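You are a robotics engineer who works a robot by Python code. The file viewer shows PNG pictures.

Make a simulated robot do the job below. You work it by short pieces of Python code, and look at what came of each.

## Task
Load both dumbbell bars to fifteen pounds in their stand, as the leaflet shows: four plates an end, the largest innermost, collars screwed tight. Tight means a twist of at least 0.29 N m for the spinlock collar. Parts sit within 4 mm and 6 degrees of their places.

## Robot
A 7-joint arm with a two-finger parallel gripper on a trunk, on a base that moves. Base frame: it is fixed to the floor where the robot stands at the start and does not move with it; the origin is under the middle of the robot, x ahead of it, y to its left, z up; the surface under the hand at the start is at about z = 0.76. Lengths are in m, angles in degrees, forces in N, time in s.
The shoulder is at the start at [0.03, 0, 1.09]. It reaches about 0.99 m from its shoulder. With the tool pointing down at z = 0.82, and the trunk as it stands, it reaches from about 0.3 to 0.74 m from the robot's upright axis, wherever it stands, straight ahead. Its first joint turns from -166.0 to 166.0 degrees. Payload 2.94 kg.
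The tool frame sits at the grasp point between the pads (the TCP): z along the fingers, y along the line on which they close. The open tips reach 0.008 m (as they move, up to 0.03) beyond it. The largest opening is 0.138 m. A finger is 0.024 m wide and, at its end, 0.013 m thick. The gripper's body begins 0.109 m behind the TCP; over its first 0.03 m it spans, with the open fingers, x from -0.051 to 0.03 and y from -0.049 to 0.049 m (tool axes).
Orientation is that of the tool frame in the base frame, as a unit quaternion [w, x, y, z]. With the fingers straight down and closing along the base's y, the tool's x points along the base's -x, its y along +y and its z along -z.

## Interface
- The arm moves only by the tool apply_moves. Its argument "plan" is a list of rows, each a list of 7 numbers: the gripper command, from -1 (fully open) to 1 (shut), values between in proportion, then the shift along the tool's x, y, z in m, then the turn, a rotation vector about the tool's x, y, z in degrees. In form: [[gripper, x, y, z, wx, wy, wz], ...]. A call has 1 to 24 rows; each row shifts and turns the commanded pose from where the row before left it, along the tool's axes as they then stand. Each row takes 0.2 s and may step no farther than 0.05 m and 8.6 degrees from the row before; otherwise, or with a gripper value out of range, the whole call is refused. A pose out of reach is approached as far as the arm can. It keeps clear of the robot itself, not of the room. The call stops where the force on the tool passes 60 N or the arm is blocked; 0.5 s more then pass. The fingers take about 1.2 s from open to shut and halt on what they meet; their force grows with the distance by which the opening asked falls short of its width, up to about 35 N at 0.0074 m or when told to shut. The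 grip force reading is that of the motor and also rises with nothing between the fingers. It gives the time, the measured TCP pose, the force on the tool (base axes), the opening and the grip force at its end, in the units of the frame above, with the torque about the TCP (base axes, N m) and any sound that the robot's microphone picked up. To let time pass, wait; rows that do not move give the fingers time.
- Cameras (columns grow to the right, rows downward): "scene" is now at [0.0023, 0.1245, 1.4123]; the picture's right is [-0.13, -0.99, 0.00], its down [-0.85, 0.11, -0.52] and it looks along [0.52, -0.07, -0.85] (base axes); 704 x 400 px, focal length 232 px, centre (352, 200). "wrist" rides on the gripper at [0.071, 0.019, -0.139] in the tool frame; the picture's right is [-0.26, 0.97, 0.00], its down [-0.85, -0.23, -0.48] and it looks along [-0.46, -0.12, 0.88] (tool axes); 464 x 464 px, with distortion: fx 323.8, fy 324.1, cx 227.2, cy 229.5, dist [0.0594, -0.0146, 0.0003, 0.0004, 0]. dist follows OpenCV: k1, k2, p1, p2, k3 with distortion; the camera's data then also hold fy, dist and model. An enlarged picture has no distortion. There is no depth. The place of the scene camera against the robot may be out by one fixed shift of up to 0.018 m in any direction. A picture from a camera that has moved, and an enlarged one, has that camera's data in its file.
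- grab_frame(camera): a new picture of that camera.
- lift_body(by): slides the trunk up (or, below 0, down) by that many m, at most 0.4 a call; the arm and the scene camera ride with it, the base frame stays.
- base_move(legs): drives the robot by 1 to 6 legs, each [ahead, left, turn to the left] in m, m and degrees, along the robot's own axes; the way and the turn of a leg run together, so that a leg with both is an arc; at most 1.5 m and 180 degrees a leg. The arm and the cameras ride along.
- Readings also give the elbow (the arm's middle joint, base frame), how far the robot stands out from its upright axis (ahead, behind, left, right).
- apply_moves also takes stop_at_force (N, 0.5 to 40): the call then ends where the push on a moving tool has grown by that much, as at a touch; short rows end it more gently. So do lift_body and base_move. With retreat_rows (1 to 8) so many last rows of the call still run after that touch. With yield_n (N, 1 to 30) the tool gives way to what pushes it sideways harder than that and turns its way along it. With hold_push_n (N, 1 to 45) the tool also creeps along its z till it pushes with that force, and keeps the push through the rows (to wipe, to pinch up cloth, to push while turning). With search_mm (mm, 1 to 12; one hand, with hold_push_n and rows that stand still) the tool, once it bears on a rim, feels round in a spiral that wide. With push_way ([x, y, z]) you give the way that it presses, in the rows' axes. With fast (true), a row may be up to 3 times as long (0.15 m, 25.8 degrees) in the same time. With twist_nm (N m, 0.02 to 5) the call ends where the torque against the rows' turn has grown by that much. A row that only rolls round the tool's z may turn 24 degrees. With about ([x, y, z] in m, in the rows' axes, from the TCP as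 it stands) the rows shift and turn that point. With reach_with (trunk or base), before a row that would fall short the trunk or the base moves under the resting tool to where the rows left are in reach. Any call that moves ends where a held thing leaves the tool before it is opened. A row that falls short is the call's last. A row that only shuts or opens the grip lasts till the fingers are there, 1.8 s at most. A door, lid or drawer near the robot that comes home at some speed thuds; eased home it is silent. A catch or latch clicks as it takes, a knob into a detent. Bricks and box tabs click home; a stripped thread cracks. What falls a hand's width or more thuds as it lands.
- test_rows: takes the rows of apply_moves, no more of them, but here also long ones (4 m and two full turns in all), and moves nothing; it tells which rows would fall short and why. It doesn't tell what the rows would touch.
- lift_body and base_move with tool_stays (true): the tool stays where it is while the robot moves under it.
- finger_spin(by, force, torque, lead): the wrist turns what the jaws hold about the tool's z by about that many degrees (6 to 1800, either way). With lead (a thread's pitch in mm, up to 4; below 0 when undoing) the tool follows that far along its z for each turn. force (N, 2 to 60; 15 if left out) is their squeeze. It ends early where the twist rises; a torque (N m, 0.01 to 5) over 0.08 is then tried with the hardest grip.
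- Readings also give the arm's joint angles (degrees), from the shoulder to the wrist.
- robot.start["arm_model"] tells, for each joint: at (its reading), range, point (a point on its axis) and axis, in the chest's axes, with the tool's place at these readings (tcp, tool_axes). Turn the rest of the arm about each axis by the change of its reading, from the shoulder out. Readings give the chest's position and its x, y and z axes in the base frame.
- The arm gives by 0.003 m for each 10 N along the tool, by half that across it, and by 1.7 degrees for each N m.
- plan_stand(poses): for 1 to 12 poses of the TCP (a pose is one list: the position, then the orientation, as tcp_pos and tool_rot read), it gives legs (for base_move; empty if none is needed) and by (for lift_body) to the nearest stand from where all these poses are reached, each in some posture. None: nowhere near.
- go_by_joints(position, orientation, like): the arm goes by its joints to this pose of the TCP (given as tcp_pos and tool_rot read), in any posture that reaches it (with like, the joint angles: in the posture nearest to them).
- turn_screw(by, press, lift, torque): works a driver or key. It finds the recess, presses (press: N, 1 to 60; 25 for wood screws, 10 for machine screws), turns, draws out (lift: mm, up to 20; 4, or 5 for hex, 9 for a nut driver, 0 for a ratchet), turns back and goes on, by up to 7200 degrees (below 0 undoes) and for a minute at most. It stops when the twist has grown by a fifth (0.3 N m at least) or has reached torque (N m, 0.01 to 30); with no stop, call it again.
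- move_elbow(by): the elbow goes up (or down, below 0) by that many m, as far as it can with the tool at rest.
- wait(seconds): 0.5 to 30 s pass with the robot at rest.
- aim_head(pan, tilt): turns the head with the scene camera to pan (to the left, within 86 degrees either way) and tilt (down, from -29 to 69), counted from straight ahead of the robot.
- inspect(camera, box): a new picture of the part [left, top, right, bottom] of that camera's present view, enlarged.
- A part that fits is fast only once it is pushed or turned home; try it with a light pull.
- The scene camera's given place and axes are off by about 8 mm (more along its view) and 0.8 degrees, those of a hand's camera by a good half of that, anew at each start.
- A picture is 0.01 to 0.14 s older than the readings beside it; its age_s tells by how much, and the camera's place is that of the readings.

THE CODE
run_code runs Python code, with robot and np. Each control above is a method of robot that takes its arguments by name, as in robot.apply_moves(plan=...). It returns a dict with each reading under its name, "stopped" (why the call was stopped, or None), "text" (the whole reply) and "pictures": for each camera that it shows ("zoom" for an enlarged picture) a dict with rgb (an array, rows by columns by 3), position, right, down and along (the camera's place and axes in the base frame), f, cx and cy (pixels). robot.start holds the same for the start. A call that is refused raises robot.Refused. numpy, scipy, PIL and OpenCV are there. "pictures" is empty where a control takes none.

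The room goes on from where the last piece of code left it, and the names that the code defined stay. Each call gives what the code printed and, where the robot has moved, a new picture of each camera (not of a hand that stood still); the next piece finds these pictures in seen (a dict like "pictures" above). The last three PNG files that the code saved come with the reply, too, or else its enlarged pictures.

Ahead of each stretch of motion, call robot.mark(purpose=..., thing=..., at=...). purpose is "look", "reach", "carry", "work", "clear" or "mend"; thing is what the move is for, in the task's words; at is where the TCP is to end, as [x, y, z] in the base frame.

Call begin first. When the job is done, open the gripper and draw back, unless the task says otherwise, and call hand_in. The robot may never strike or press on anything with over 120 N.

Request:
begin()

```text
The code runs in /workdir/runs/start0.
clock: 0.0
tcp_pos: [0.2793, -0.2075, 1.0358]
tool_rot: [0.0, -0.001, 1.0, 0.001]
contact_force: [0.0, 0.1, -0.7]
ft_torque: [-0.01, 0.0, 0.01]
grip_width: 0.1381
finger_force: 0.2
joint angles: [8.6, -5.7, -29.6, 124.6, -3.2, 60.4, -36.4]
elbow: [0.0216, -0.0166, 1.4514]
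trunk travel left (down, up): [-0.311, 0.143]
robot x, y, heading: [-0.0002, 0.0012, 0.3]
stands out: [0.33, 0.283, 0.283, 0.301]
chest position: [-0.0, 0.0004, 1.0901]
chest axes: [[1.0, 0.0, 0.0], [0.0, 1.0, 0.0], [0.0, 0.0, 1.0]]
head pan, tilt: [-7.3, 58.6]
at 0 s; pictures: scene, wrist
```

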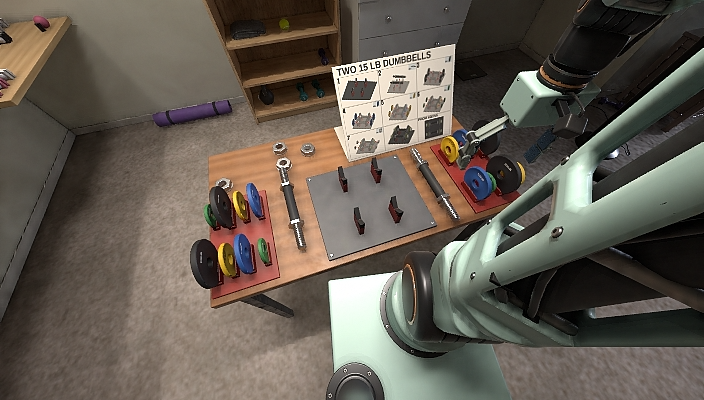

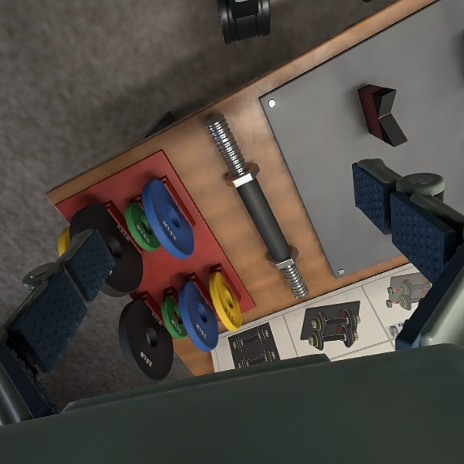

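```python
import json, cv2
from PIL import Image
print({k:(v if k not in ('pictures',) else None) for k,v in robot.start.items()})
for k,p in robot.start['pictures'].items():
    print(k,{a:b for a,b in p.items() if a!='rgb'})
r=robot.inspect(camera='scene',box=[325,35,465,170])
print(r['text'])
Image.fromarray(r['pictures']['zoom']['rgb']).save('leaf.png')
print({a:b for a,b in r['pictures']['zoom'].items() if a!='rgb'}, r['pictures']['zoom']['rgb'].shape)
```

```text
{'stopped': None, 'text': 'clock: 0.0\ntcp_pos: [0.2793, -0.2075, 1.0358]\ntool_rot: [0.0, -0.001, 1.0, 0.001]\ncontact_force: [0.0, 0.1, -0.7]\nft_torque: [-0.01, 0.0, 0.01]\ngrip_width: 0.1381\nfinger_force: 0.2\njoint angles: [8.6, -5.7, -29.6, 124.6, -3.2, 60.4, -36.4]\nelbow: [0.0216, -0.0166, 1.4514]\ntrunk travel left (down, up): [-0.311, 0.143]\nrobot x, y, heading: [-0.0002, 0.0012, 0.3]\nstands out: [0.33, 0.283, 0.283, 0.301]\nchest position: [-0.0, 0.0004, 1.0901]\nchest axes: [[1.0, 0.0, 0.0], [0.0, 1.0, 0.0], [0.0, 0.0, 1.0]]\nhead pan, tilt: [-7.3, 58.6]', 'clock': 0.0, 'tcp_pos': [0.2793, -0.2075, 1.0358], 'tool_rot': [0.0, -0.001, 1.0, 0.001], 'contact_force': [0.0, 0.1, -0.7], 'ft_torque': [-0.01, 0.0, 0.01], 'grip_width': 0.1381, 'finger_force': 0.2, 'joint angles': [8.6, -5.7, -29.6, 124.6, -3.2, 60.4, -36.4], 'elbow': [0.0216, -0.0166, 1.4514], 'trunk travel left (down, up)': [-0.311, 0.143], 'robot x, y, heading': [-0.0002, 0.0012, 0.3], 'stands out': [0.33, 0.283, 0.283, 0.301], 'chest position': [-0.0, 0.0004, 1.0901], 'chest axes': [[1.0, 0.0, 0.0], [0.0, 1.0, 0.0], [0.0, 0.0, 1.0]], 'head pan, tilt': [-7.3, 58.6], 'pictures': None, 'arm_model': {'at': [8.55, -5.68, -29.58, 124.58, -3.23, 60.4, -36.41], 'range': [[-164.0, 164.0], [-84.0, 118.0], [-147.0, 147.0], [2.0, 147.0], [-164.0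, 164.0], [-115.0, 115.0], [-172.0, 172.0]], 'point': [[0.03, 0.0, -0.14], [0.03, 0.0, 0.0], [0.0194, 0.0016, 0.1075], [0.0215, -0.0158, 0.3612], [0.1123, -0.0852, 0.3356], [0.2789, -0.208, 0.218], [0.2789, -0.208, 0.148]], 'axis': [[0.0, 0.0, -1.0], [0.1487, 0.9889, 0.0], [-0.0979, 0.0147, 0.9951], [0.615, 0.787, 0.0488], [0.6997, -0.5162, -0.4939], [0.5936, 0.8048, -0.0001], [0.0, -0.0001, -1.0]], 'slides': [False, False, False, False, False, False, False], 'tcp': [0.2789, -0.208, -0.054], 'tool_axes': [[-1.0, 0.0, 0.0], [0.0, 1.0, -0.0001], [0.0, -0.0001, -1.0]]}}
scene {'position': array([0.0023, 0.1245, 1.4123]), 'right': array([-0.1264, -0.992 ,  0.    ]), 'down': array([-0.847 ,  0.1079, -0.5205]), 'along': array([ 0.5163, -0.0658, -0.8539]), 'f': 232.1, 'cx': 352.0, 'cy': 200.0, 'age_s': 0.021}
wrist {'position': array([ 0.2076, -0.1889,  1.1773]), 'right': array([2.615e-01, 9.652e-01, 3.000e-04]), 'down': array([ 0.8488, -0.2301,  0.4761]), 'along': array([ 0.4597, -0.1243, -0.8794]), 'f': 323.8, 'cx': 227.2, 'cy': 229.5, 'fy': 324.1, 'dist': array([ 0.0594, -0.0146,  0.0003,  0.0004,  0.    ]), 'model': 'radial', 'age_s': 0.037}
2.96 times; it has an f, cx and cy of its own
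{'position': array([0.0023, 0.1245, 1.4123]), 'right': array([-0.1264, -0.992 ,  0.    ]), 'down': array([-0.847 ,  0.1079, -0.5205]), 'along': array([ 0.5163, -0.0658, -0.8539]), 'f': 687.7, 'cx': 224.6, 'cy': 488.9, 'age_s': 0.021} (400, 704, 3)
at 0 s; pictures: leaf.png
```

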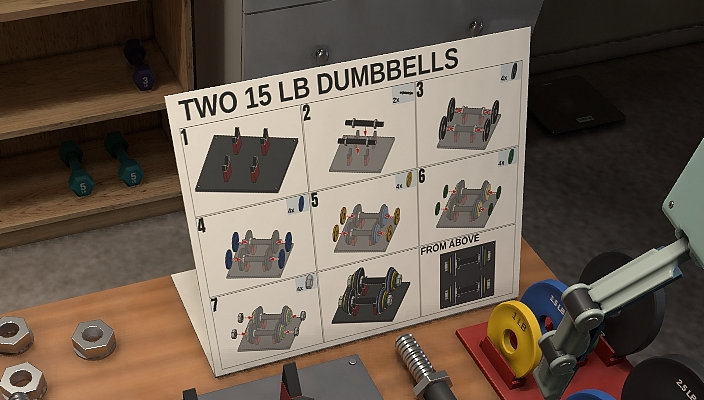

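```python
def zoom(cam,box,name=None,up=1):
    r=robot.inspect(camera=cam,box=list(map(float,box)))
    p=r['pictures']['zoom']
    if name:
        im=Image.fromarray(p['rgb'])
        if up!=1: im=im.resize((int(im.width*up),int(im.height*up)),Image.LANCZOS)
        im.save(name)
    return p
zoom('scene',[335,62,455,105],'a.png',2)
zoom('scene',[335,90,455,133],'b.png',2)
zoom('scene',[335,115,455,160],'c.png',2)
```

```text
at 0 s; pictures: a.png, b.png, c.png
```

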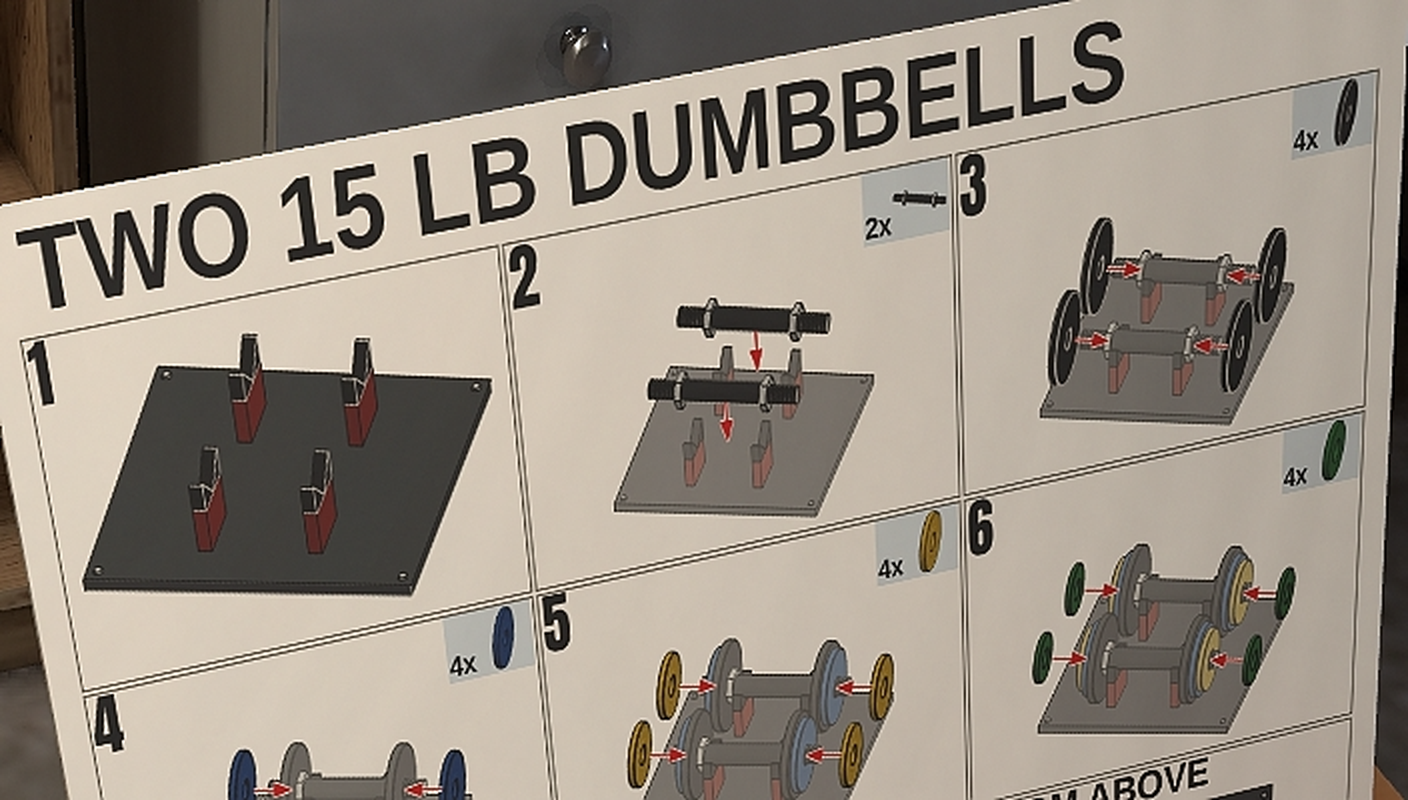

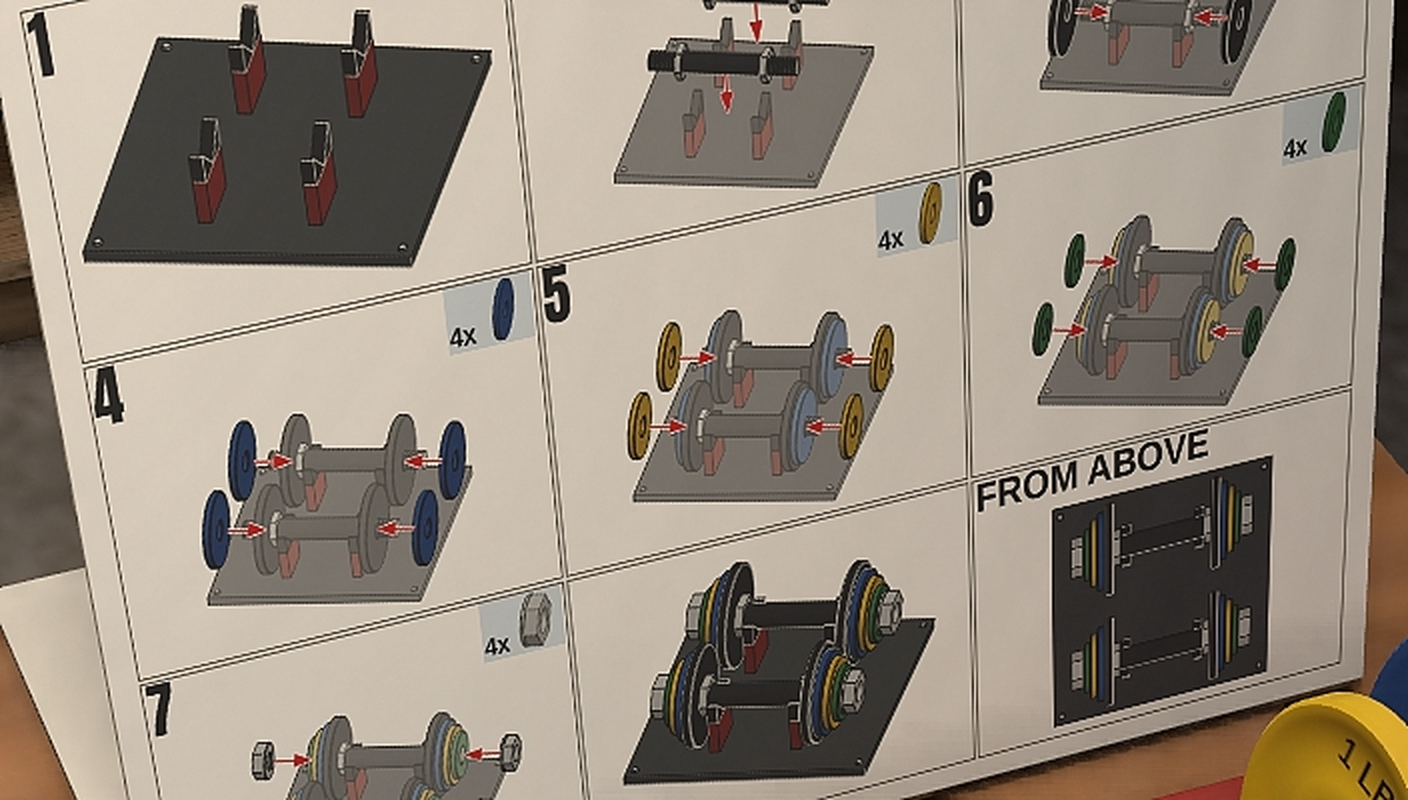

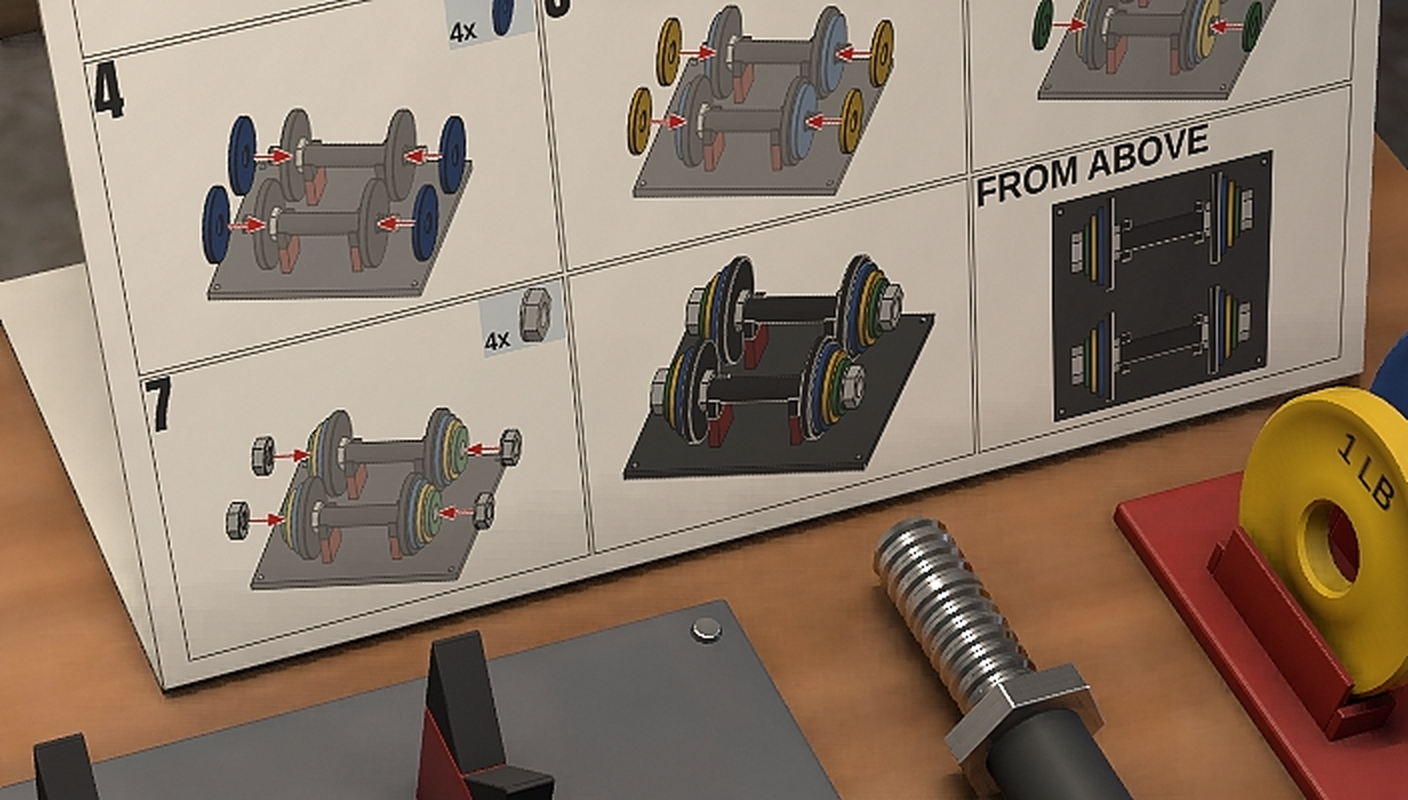

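```python
Z={}
Z['L']=zoom('scene',[180,170,300,305],'a.png',2)
Z['S']=zoom('scene',[295,145,445,265],'b.png',2)
Z['R']=zoom('scene',[405,115,545,230],'c.png',2)
for k in Z: print(k,Z[k]['f'],Z[k]['cx'],Z[k]['cy'])
```

```text
L 687.7 683.9 88.9
S 773.7 292.0 183.3
R 807.3 -75.8 295.7
at 0 s; pictures: a.png, b.png, c.png
```

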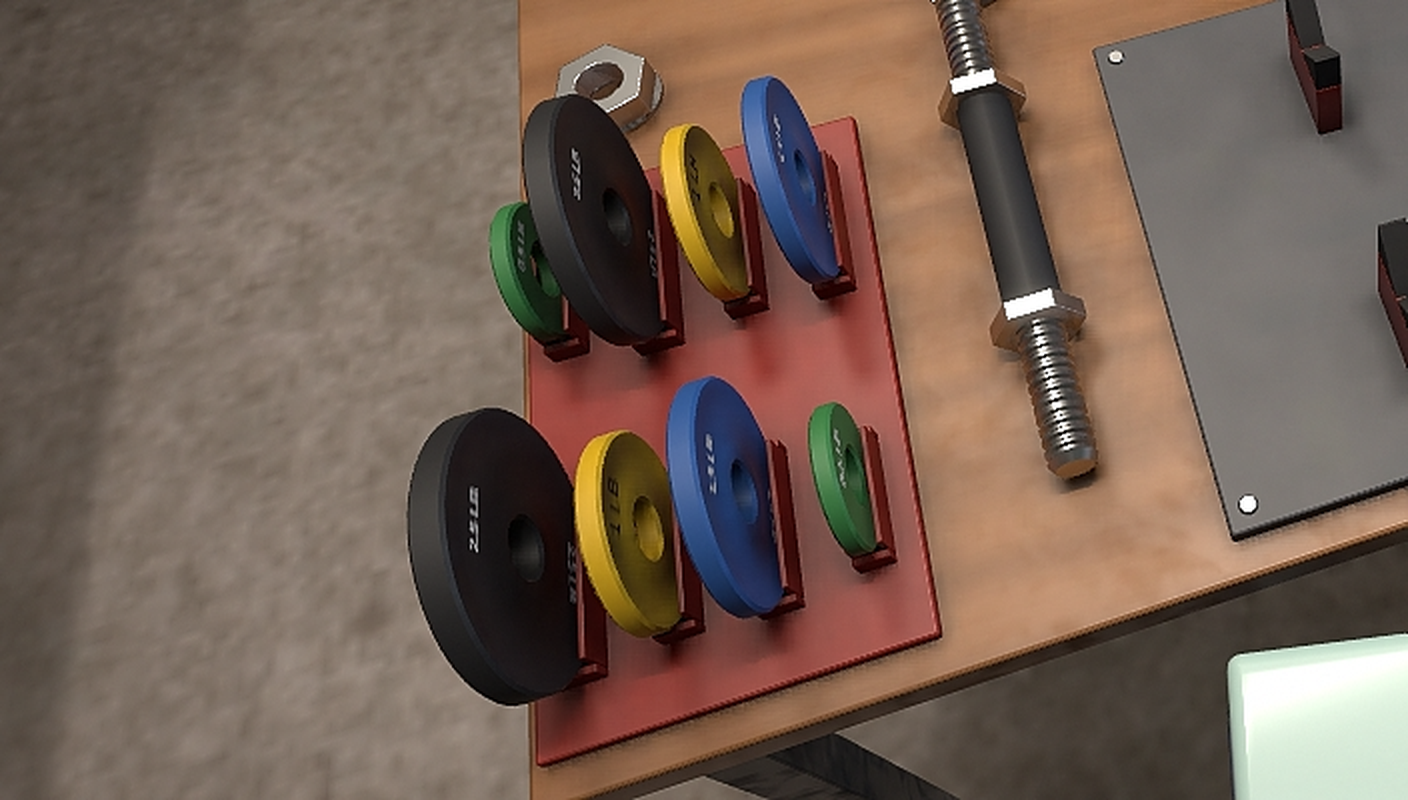

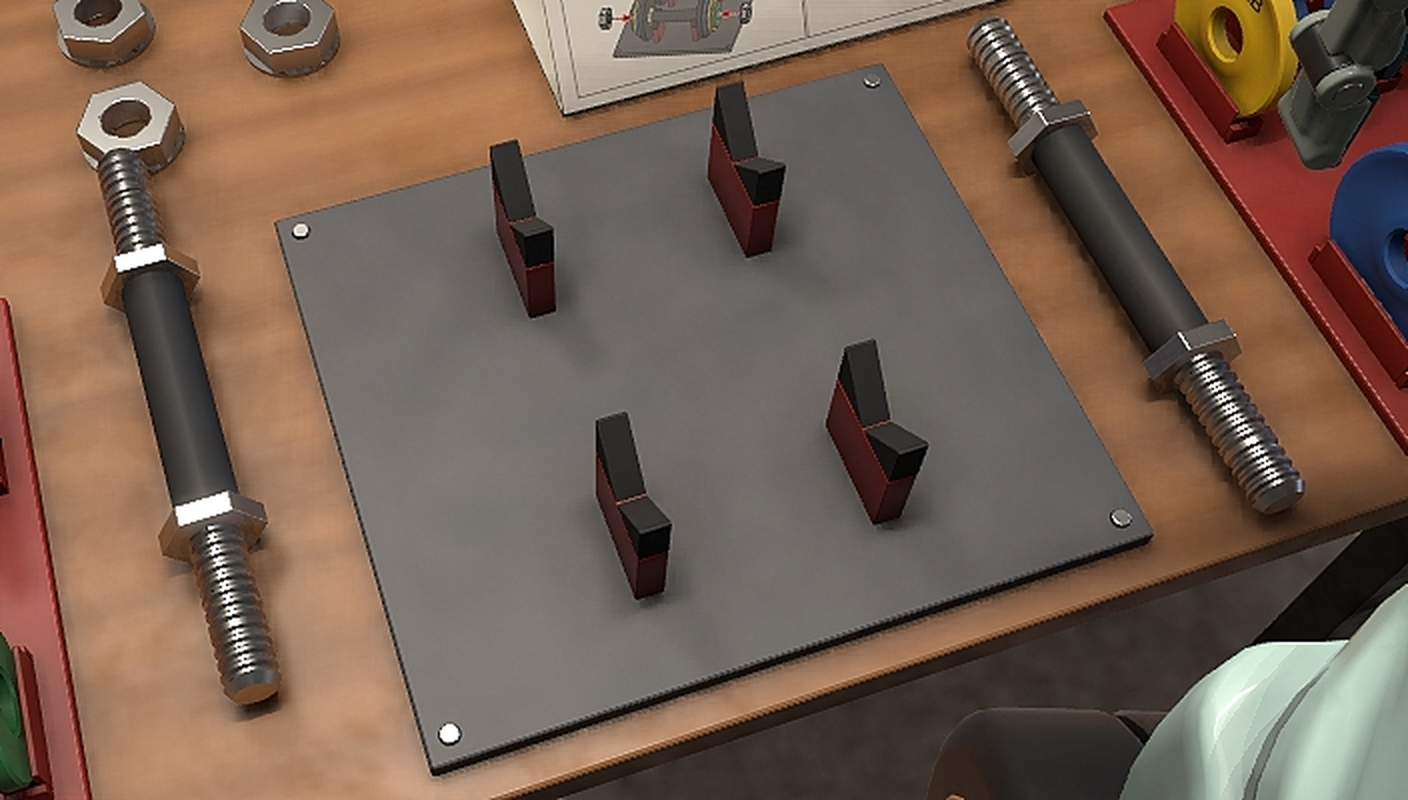

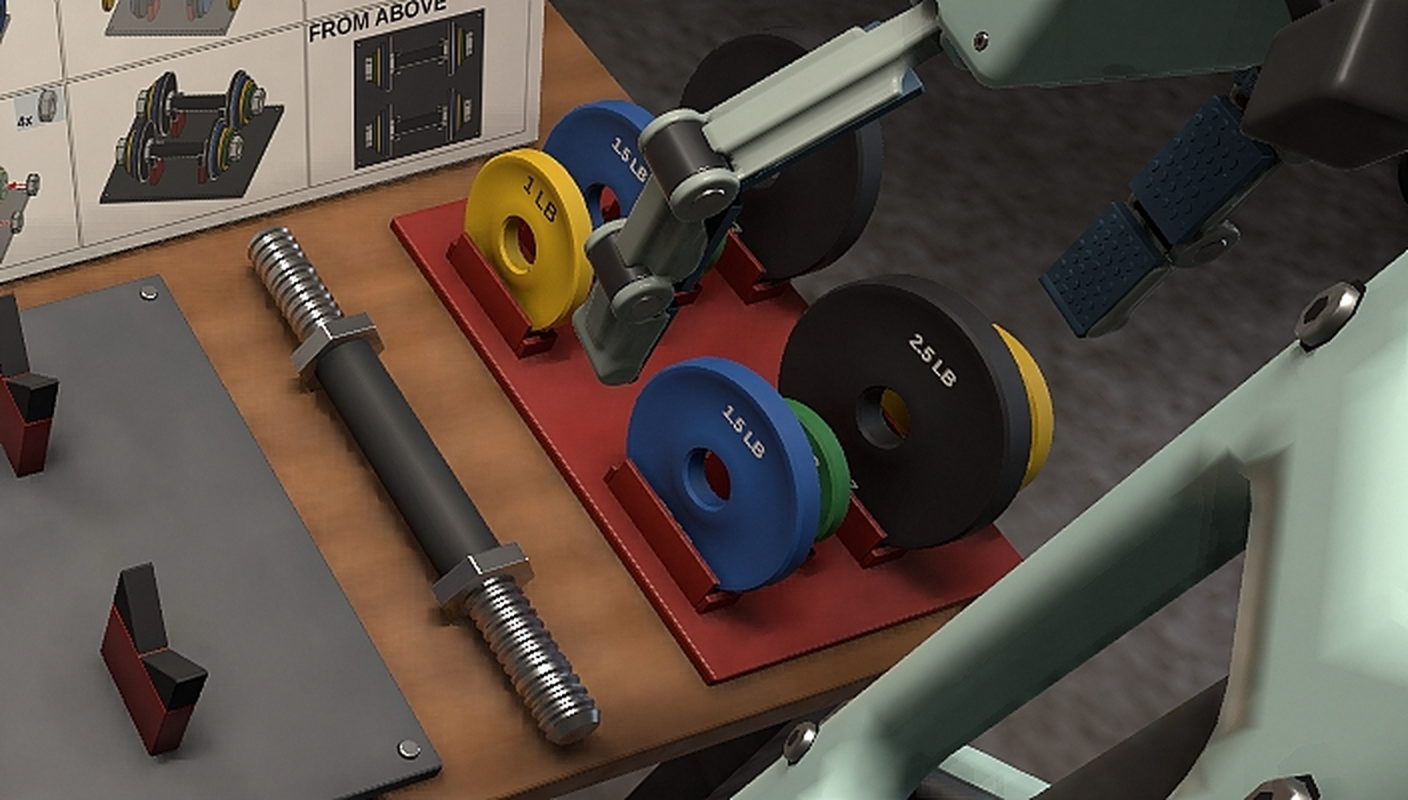

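```python
from scipy.spatial.transform import Rotation as Rot
from scipy.optimize import least_squares
np.set_printoptions(precision=4,suppress=True,linewidth=160)
def ray(p,u,v):
    if 'dist' in p and p.get('dist') is not None:
        K=np.array([[p['f'],0,p['cx']],[0,p.get('fy',p['f']),p['cy']],[0,0,1]])
        x,y=cv2.undistortPoints(np.array([[[u,v]]],float),K,np.array(p['dist']))[0,0]
    else:
        x=(u-p['cx'])/p['f']; y=(v-p['cy'])/p['f']
    d=p['right']*x+p['down']*y+p['along']
    return np.array(p['position']),d/np.linalg.norm(d)
def onz(p,u,v,z):
    o,d=ray(p,u,v); return o+d*(z-o[2])/d[2]
def onplane(p,u,v,p0,n):
    o,d=ray(p,u,v); return o+d*np.dot(p0-o,n)/np.dot(d,n)
def proj(p,X):
    X=np.atleast_2d(X)-p['position']
    x=X@p['right']/(X@p['along']); y=X@p['down']/(X@p['along'])
    if 'dist' in p and p.get('dist') is not None:
        k1,k2,p1,p2,k3=p['dist']; r2=x*x+y*y; s=1+k1*r2+k2*r2**2+k3*r2**3
        x,y=x*s+2*p1*x*y+p2*(r2+2*x*x), y*s+p1*(r2+2*y*y)+2*p2*x*y
    return np.c_[x*p['f']+p['cx'],y*p.get('fy',p['f'])+p['cy']]
def tri(rays):
    A=np.zeros((3,3));b=np.zeros(3)
    for o,d in rays:
        M=np.eye(3)-np.outer(d,d);A+=M;b+=M@o
    X=np.linalg.solve(A,b)
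    return X,[np.linalg.norm(np.cross(X-o,d)) for o,d in rays]
S=Z['S']
for n,(u,v) in dict(fl=(301,231),fr=(872,81),nl=(449,734),nr=(1121,518)).items():
    print(n,onz(S,u/2,v/2,0.768))
Z['W1']=zoom('wrist',[190,60,420,310],'a.png',2)
Z['W2']=zoom('wrist',[40,140,270,390],'b.png',2)
Z['N']=zoom('scene',[205,130,325,200],'c.png',2)
for k in Z: print(k,Z[k]['f'],Z[k]['cx'],Z[k]['cy'],Z[k]['rgb'].shape)
```

```text
fl [0.4914 0.2091 0.768 ]
fr [ 0.5542 -0.1053  0.768 ]
nl [0.2173 0.1551 0.768 ]
nr [ 0.2797 -0.16    0.768 ]
L 687.7 683.9 88.9 (400, 704, 3)
S 773.7 292.0 183.3 (400, 704, 3)
R 807.3 -75.8 295.7 (400, 704, 3)
W1 608.4 89.2 313.4 (464, 464, 3)
W2 608.4 364.5 167.1 (464, 464, 3)
N 1326.3 849.1 400.0 (400, 704, 3)
at 0 s; pictures: a.png, b.png, c.png
```

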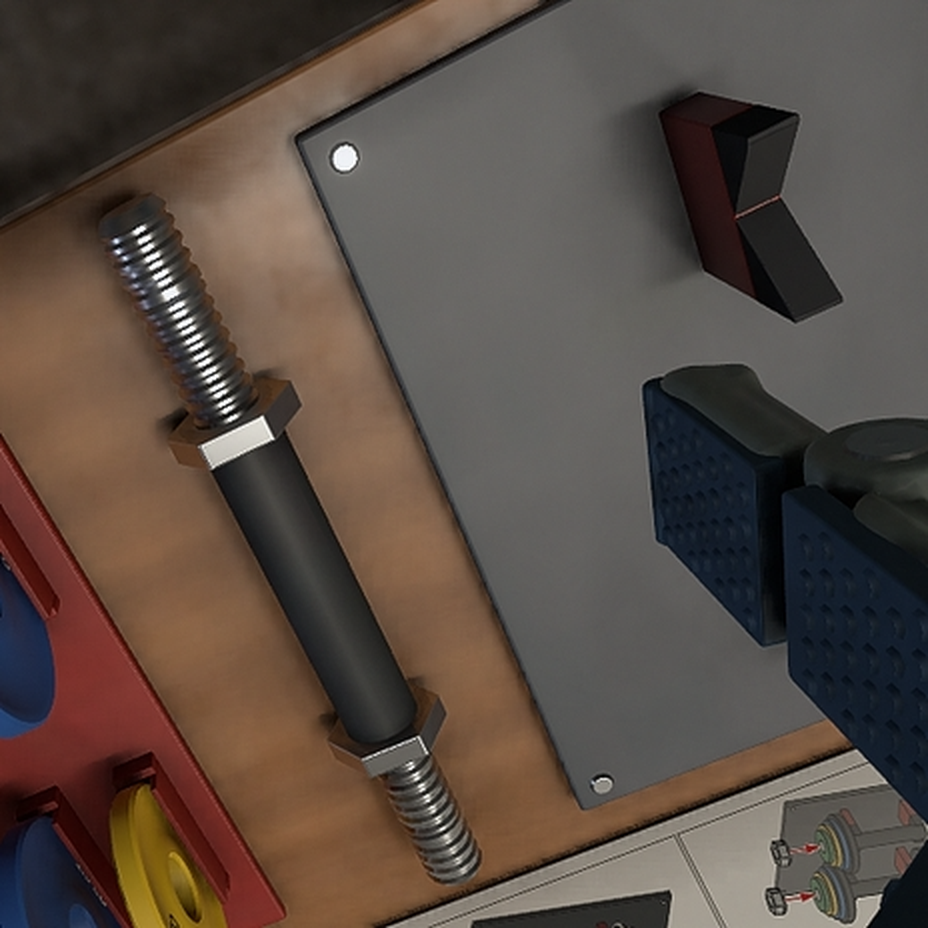

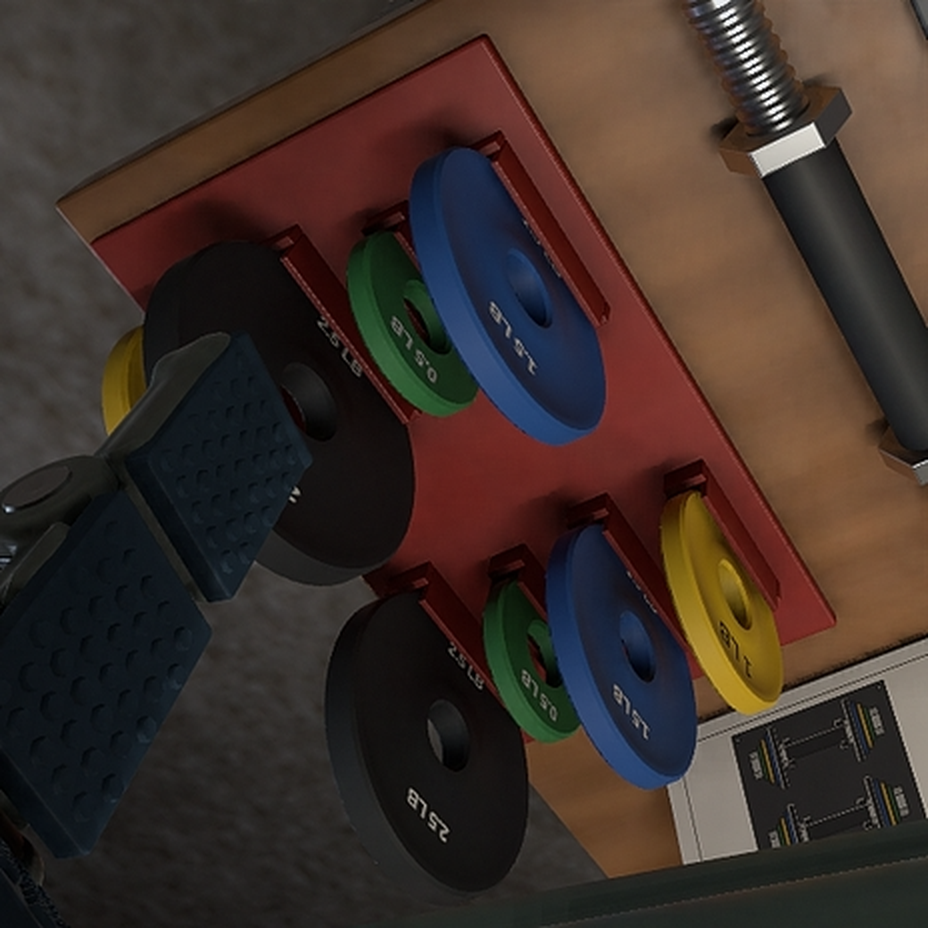

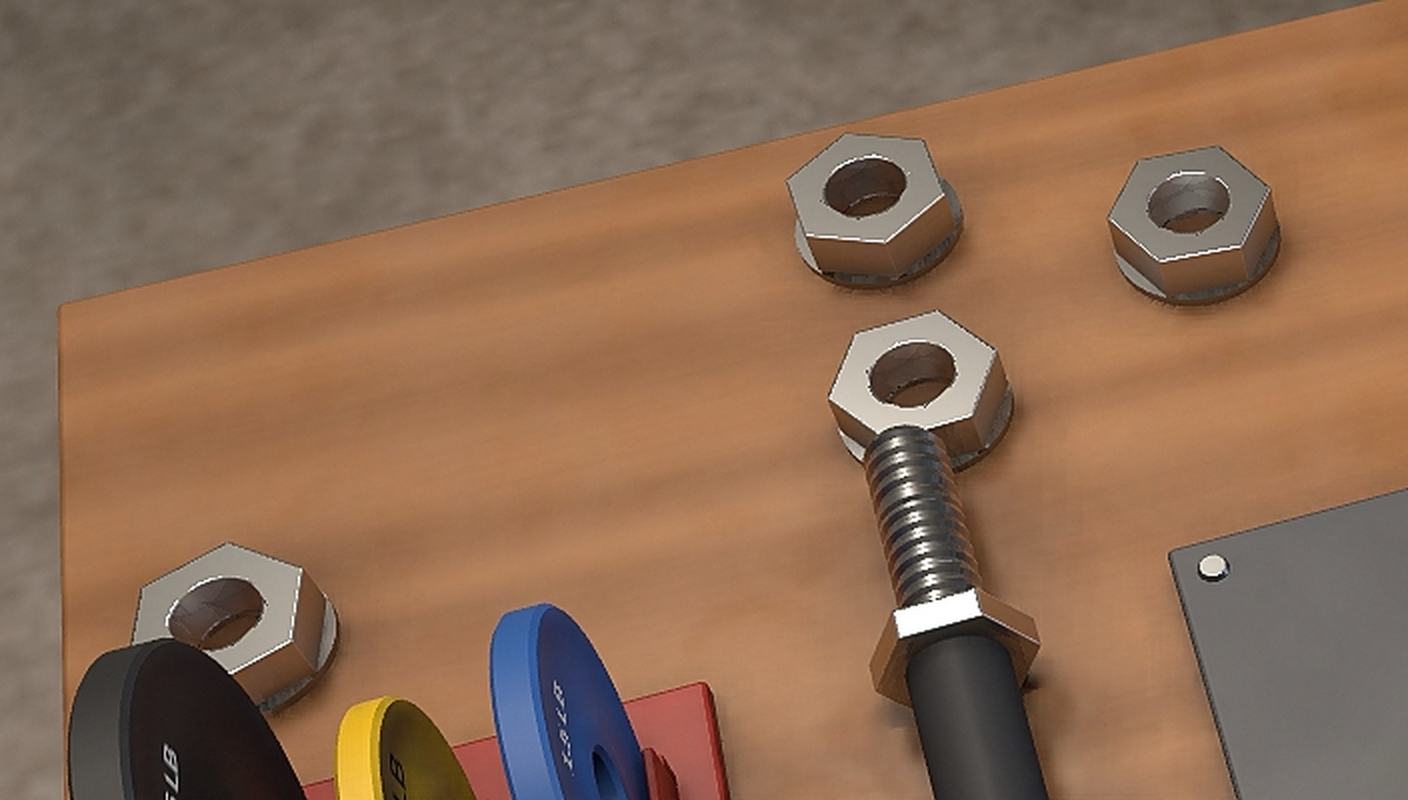

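```python
W1,W2,R_,L_=Z['W1'],Z['W2'],Z['R'],Z['L']
def r2(p,u,v): return ray(p,u/2,v/2)
pairs={'nr':((S,1121,518),(W1,344,157)),'fr':((S,872,81),(W1,601,784)),
'c_nr':((S,1152,535),(W1,297,135)),'c_fr':((S,882,64),(W1,583,808)),
'V_r':((S,890,421),(W1,735,217)),'V_l':((S,863,428),(W1,779,197)),
'tipfar_r':((S,875,339),(W1,797,321)),'tipfar_l':((S,846,346),(W1,843,301)),
'tipnear_r':((S,928,443),(W1,748,139)),'tipnear_l':((S,897,454),(W1,799,114)),
'rack_nl':((R_,711,680),(W2,487,36)),'rack_fl':((R_,391,219),(W2,836,623)),
}
for k,(a,b) in pairs.items():
    X,e=tri([r2(*a),r2(*b)]); print(k,X,np.round(e,4))
```

```text
nr [ 0.2707 -0.1528  0.7854] [0.0015 0.0015]
fr [ 0.5354 -0.0998  0.7808] [0.006 0.006]
c_nr [ 0.2614 -0.165   0.7836] [0.0018 0.0018]
c_fr [ 0.5465 -0.1079  0.7801] [0.0064 0.0064]
V_r [ 0.312  -0.0516  0.8199] [0.0036 0.0036]
V_l [ 0.3099 -0.0392  0.8197] [0.0038 0.0038]
tipfar_r [ 0.3377 -0.0464  0.8464] [0.0043 0.0043]
tipfar_l [ 0.336  -0.0336  0.8453] [0.0046 0.0046]
tipnear_r [ 0.2859 -0.0573  0.8461] [0.0036 0.0036]
tipnear_l [ 0.2835 -0.0438  0.8442] [0.0035 0.0035]
rack_nl [ 0.2845 -0.2891  0.7935] [0.0001 0.0001]
rack_fl [ 0.569  -0.2378  0.7817] [0.0062 0.0062]
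at 0 s; pictures: none, as the robot has not moved
```

```python
Z['G']=zoom('scene',[450,55,610,175],'a.png',2)
Z['G2']=zoom('wrist',[0,0,464,464],'b.png',2)
print(Z['G']['f'],Z['G']['cx'],Z['G']['cy'],Z['G2']['f'],Z['G2']['cx'],Z['G2']['cy'])
import inspect as _i
print([m for m in dir(robot) if not m.startswith('_')])
```

```text
773.7 -241.3 483.3 332.1 227.5 229.6
['Refused', 'start']
at 0 s; pictures: a.png, b.png
```

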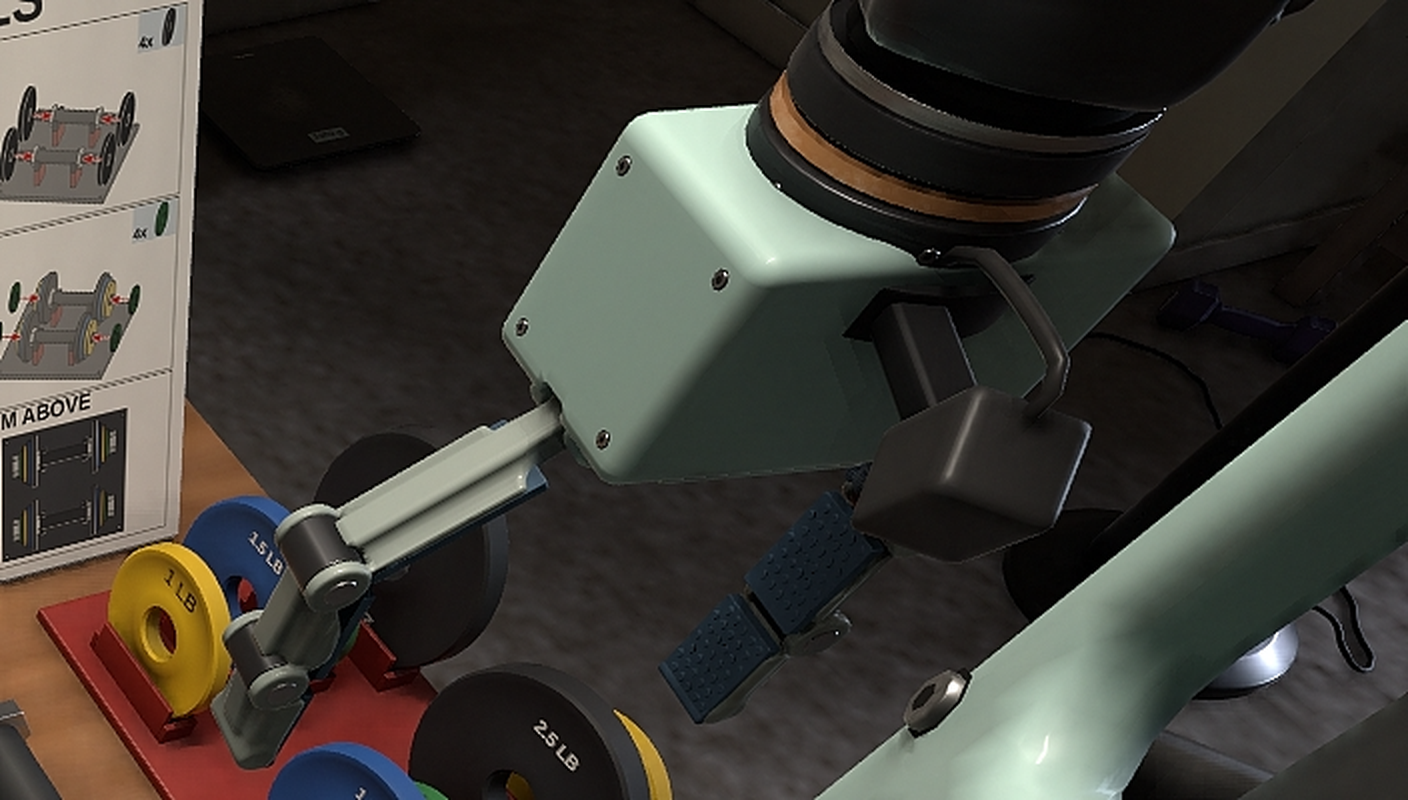

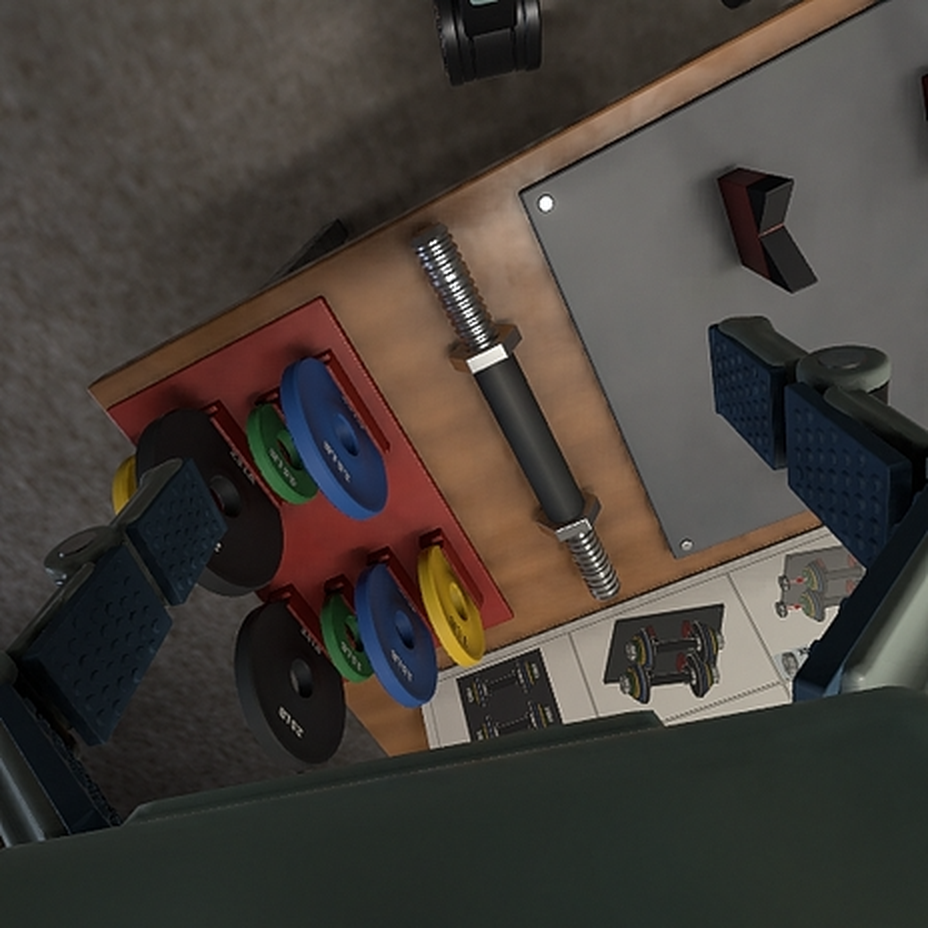

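```python
def Rq(q): return Rot.from_quat([q[1],q[2],q[3],q[0]]).as_matrix()
def qR(R):
    x,y,z,w=Rot.from_matrix(R).as_quat(); return [float(w),float(x),float(y),float(z)]
st0=robot.start
P0=np.array(st0['tcp_pos']);R0=Rq(st0['tool_rot'])
G2=Z['G2']
for nm,y,pts in [('right',0.069,[(709,328),(715,412),(775,466),(772,372),(787,388),(789,482),(868,568),(893,480)]),('left',-0.069,[(193,461),(228,526),(172,604),(132,530),(166,622),(103,742),(22,665)])]:
    for u,v in pts:
        X=onplane(G2,u/2,v/2,P0+R0[:,1]*y,R0[:,1]); print(nm,(u,v),R0.T@(X-P0))
w=st0['pictures']['wrist']
print(R0.T@(w['position']-P0),R0.T@w['right'],R0.T@w['down'],R0.T@w['along'])
G=Z['G']
for u,v in [(660,668),(700,724),(735,592),(780,650)]:
    X=onplane(G,u/2,v/2,P0+R0[:,1]*-0.069,R0[:,1]); print('scene',(u,v),R0.T@(X-P0))
Z['S1']=zoom('scene',[325,150,395,200],'a.png',2)
Z['S2']=zoom('scene',[340,190,420,240],'b.png',2)
Z['W3']=zoom('wrist',[340,75,425,160],'c.png',2)
for k in ['S1','S2','W3']: print(k,Z[k]['f'],Z[k]['cx'],Z[k]['cy'],Z[k]['rgb'].shape)
```

```text
right (709, 328) [0.0034 0.069  0.0278]
right (715, 412) [-0.0223  0.069   0.0295]
right (775, 466) [-0.017   0.069  -0.0111]
right (772, 372) [ 0.0066  0.069  -0.012 ]
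right (787, 388) [ 0.0059  0.069  -0.019 ]
right (789, 482) [-0.017   0.069  -0.0182]
right (868, 568) [-0.0159  0.069  -0.0493]
right (893, 480) [ 0.006   0.069  -0.0553]
left (193, 461) [ 0.0097 -0.069   0.0105]
left (228, 526) [-0.0118 -0.069   0.0109]
left (172, 604) [-0.008  -0.069  -0.0256]
left (132, 530) [ 0.0118 -0.069  -0.0241]
left (166, 622) [-0.009  -0.069  -0.0303]
left (103, 742) [-0.0097 -0.069  -0.0607]
left (22, 665) [ 0.0131 -0.069  -0.0638]
[ 0.0717  0.019  -0.1415] [-0.2634  0.9647  0.0016] [-0.8483 -0.2308 -0.4766] [-0.4594 -0.127   0.8791]
scene (660, 668) [-0.0099 -0.069  -0.0078]
scene (700, 724) [ 0.0136 -0.069  -0.0083]
scene (735, 592) [-0.0087 -0.069  -0.042 ]
scene (780, 650) [ 0.015  -0.069  -0.0425]
S1 1856.8 288.0 400.0 (400, 704, 3)
S2 1856.8 128.0 80.0 (400, 704, 3)
W3 1797.9 -612.8 841.5 (464, 464, 3)
at 0 s; pictures: a.png, b.png, c.png
```

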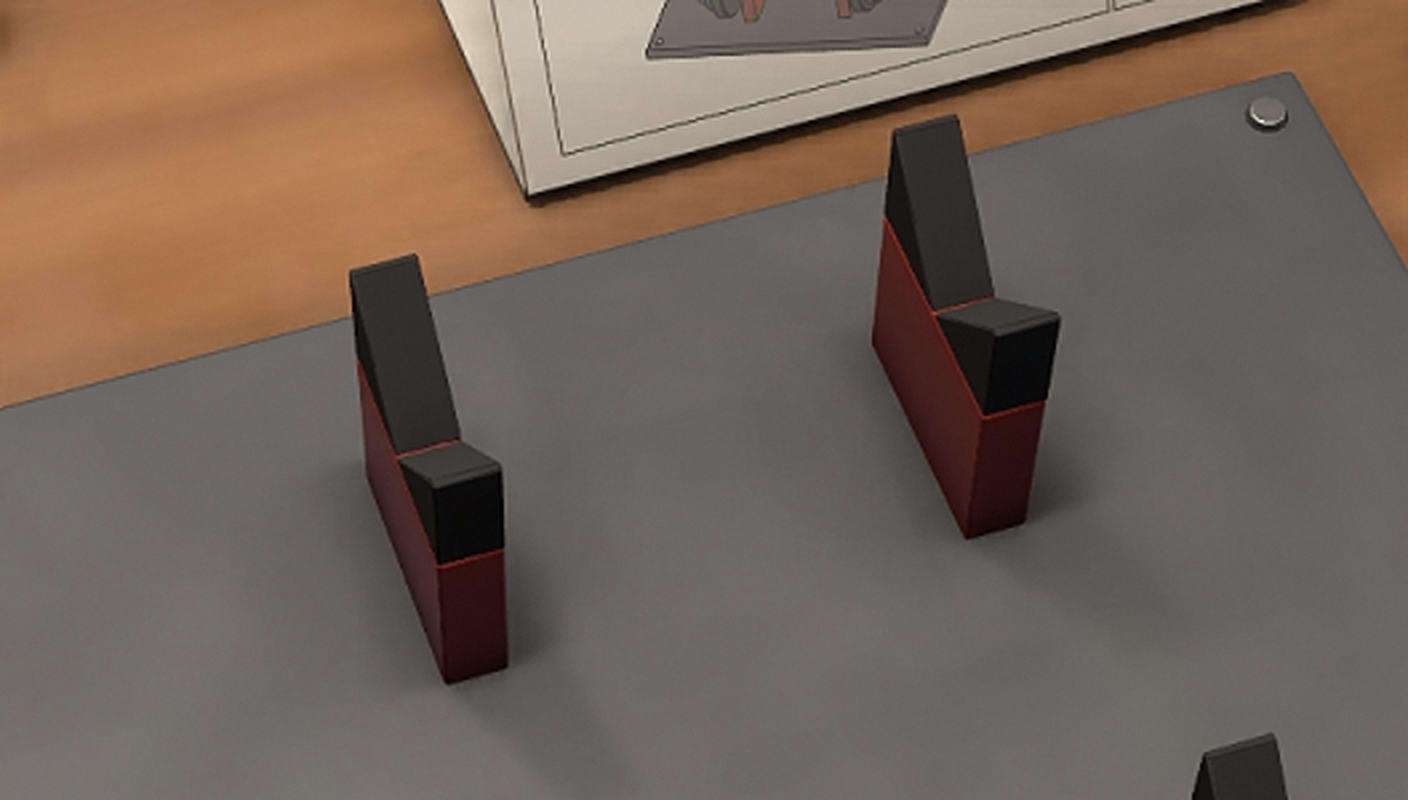

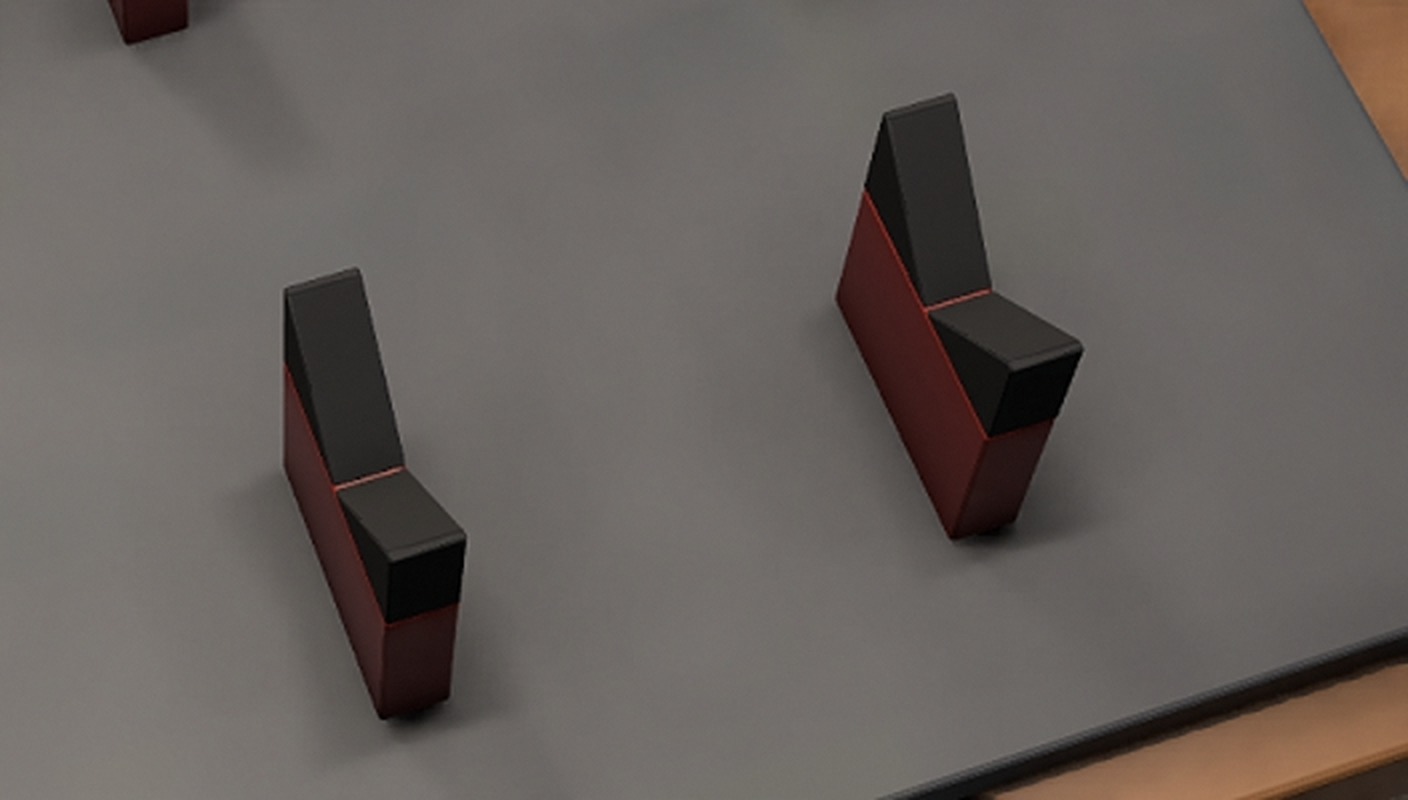

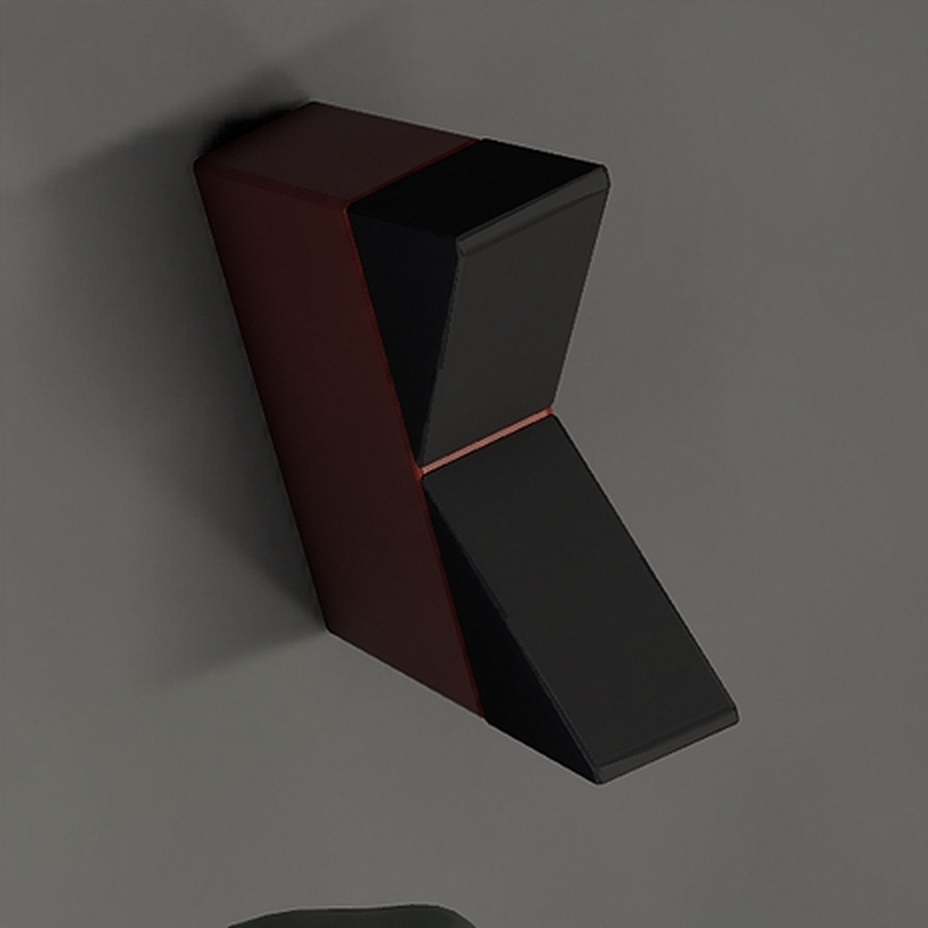

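```python
def zoomg(cam,box,name,up=2,gamma=0.6):
    p=zoom(cam,box)
    im=(255*(p['rgb']/255.)**gamma).astype(np.uint8)
    Image.fromarray(im).resize((im.shape[1]*up,im.shape[0]*up),Image.BICUBIC).save(name)
    return p
Z['FR']=zoomg('wrist',[340,145,464,295],'a.png')
Z['FL']=zoomg('wrist',[0,222,130,380],'b.png')
Z['FS']=zoomg('scene',[450,125,560,175],'c.png')
for k in ['FR','FL','FS']: print(k,Z[k]['f'],Z[k]['cx'],Z[k]['cy'],Z[k]['rgb'].shape, Z[k]['position'])
```

```text
FR 1012.9 -262.8 261.3 (464, 464, 3) [ 0.2076 -0.1889  1.1773]
FL 966.6 693.4 22.3 (464, 464, 3) [ 0.2076 -0.1889  1.1773]
FS 1485.5 -627.2 520.0 (400, 704, 3) [0.0023 0.1245 1.4123]
at 0 s; pictures: a.png, b.png, c.png
```

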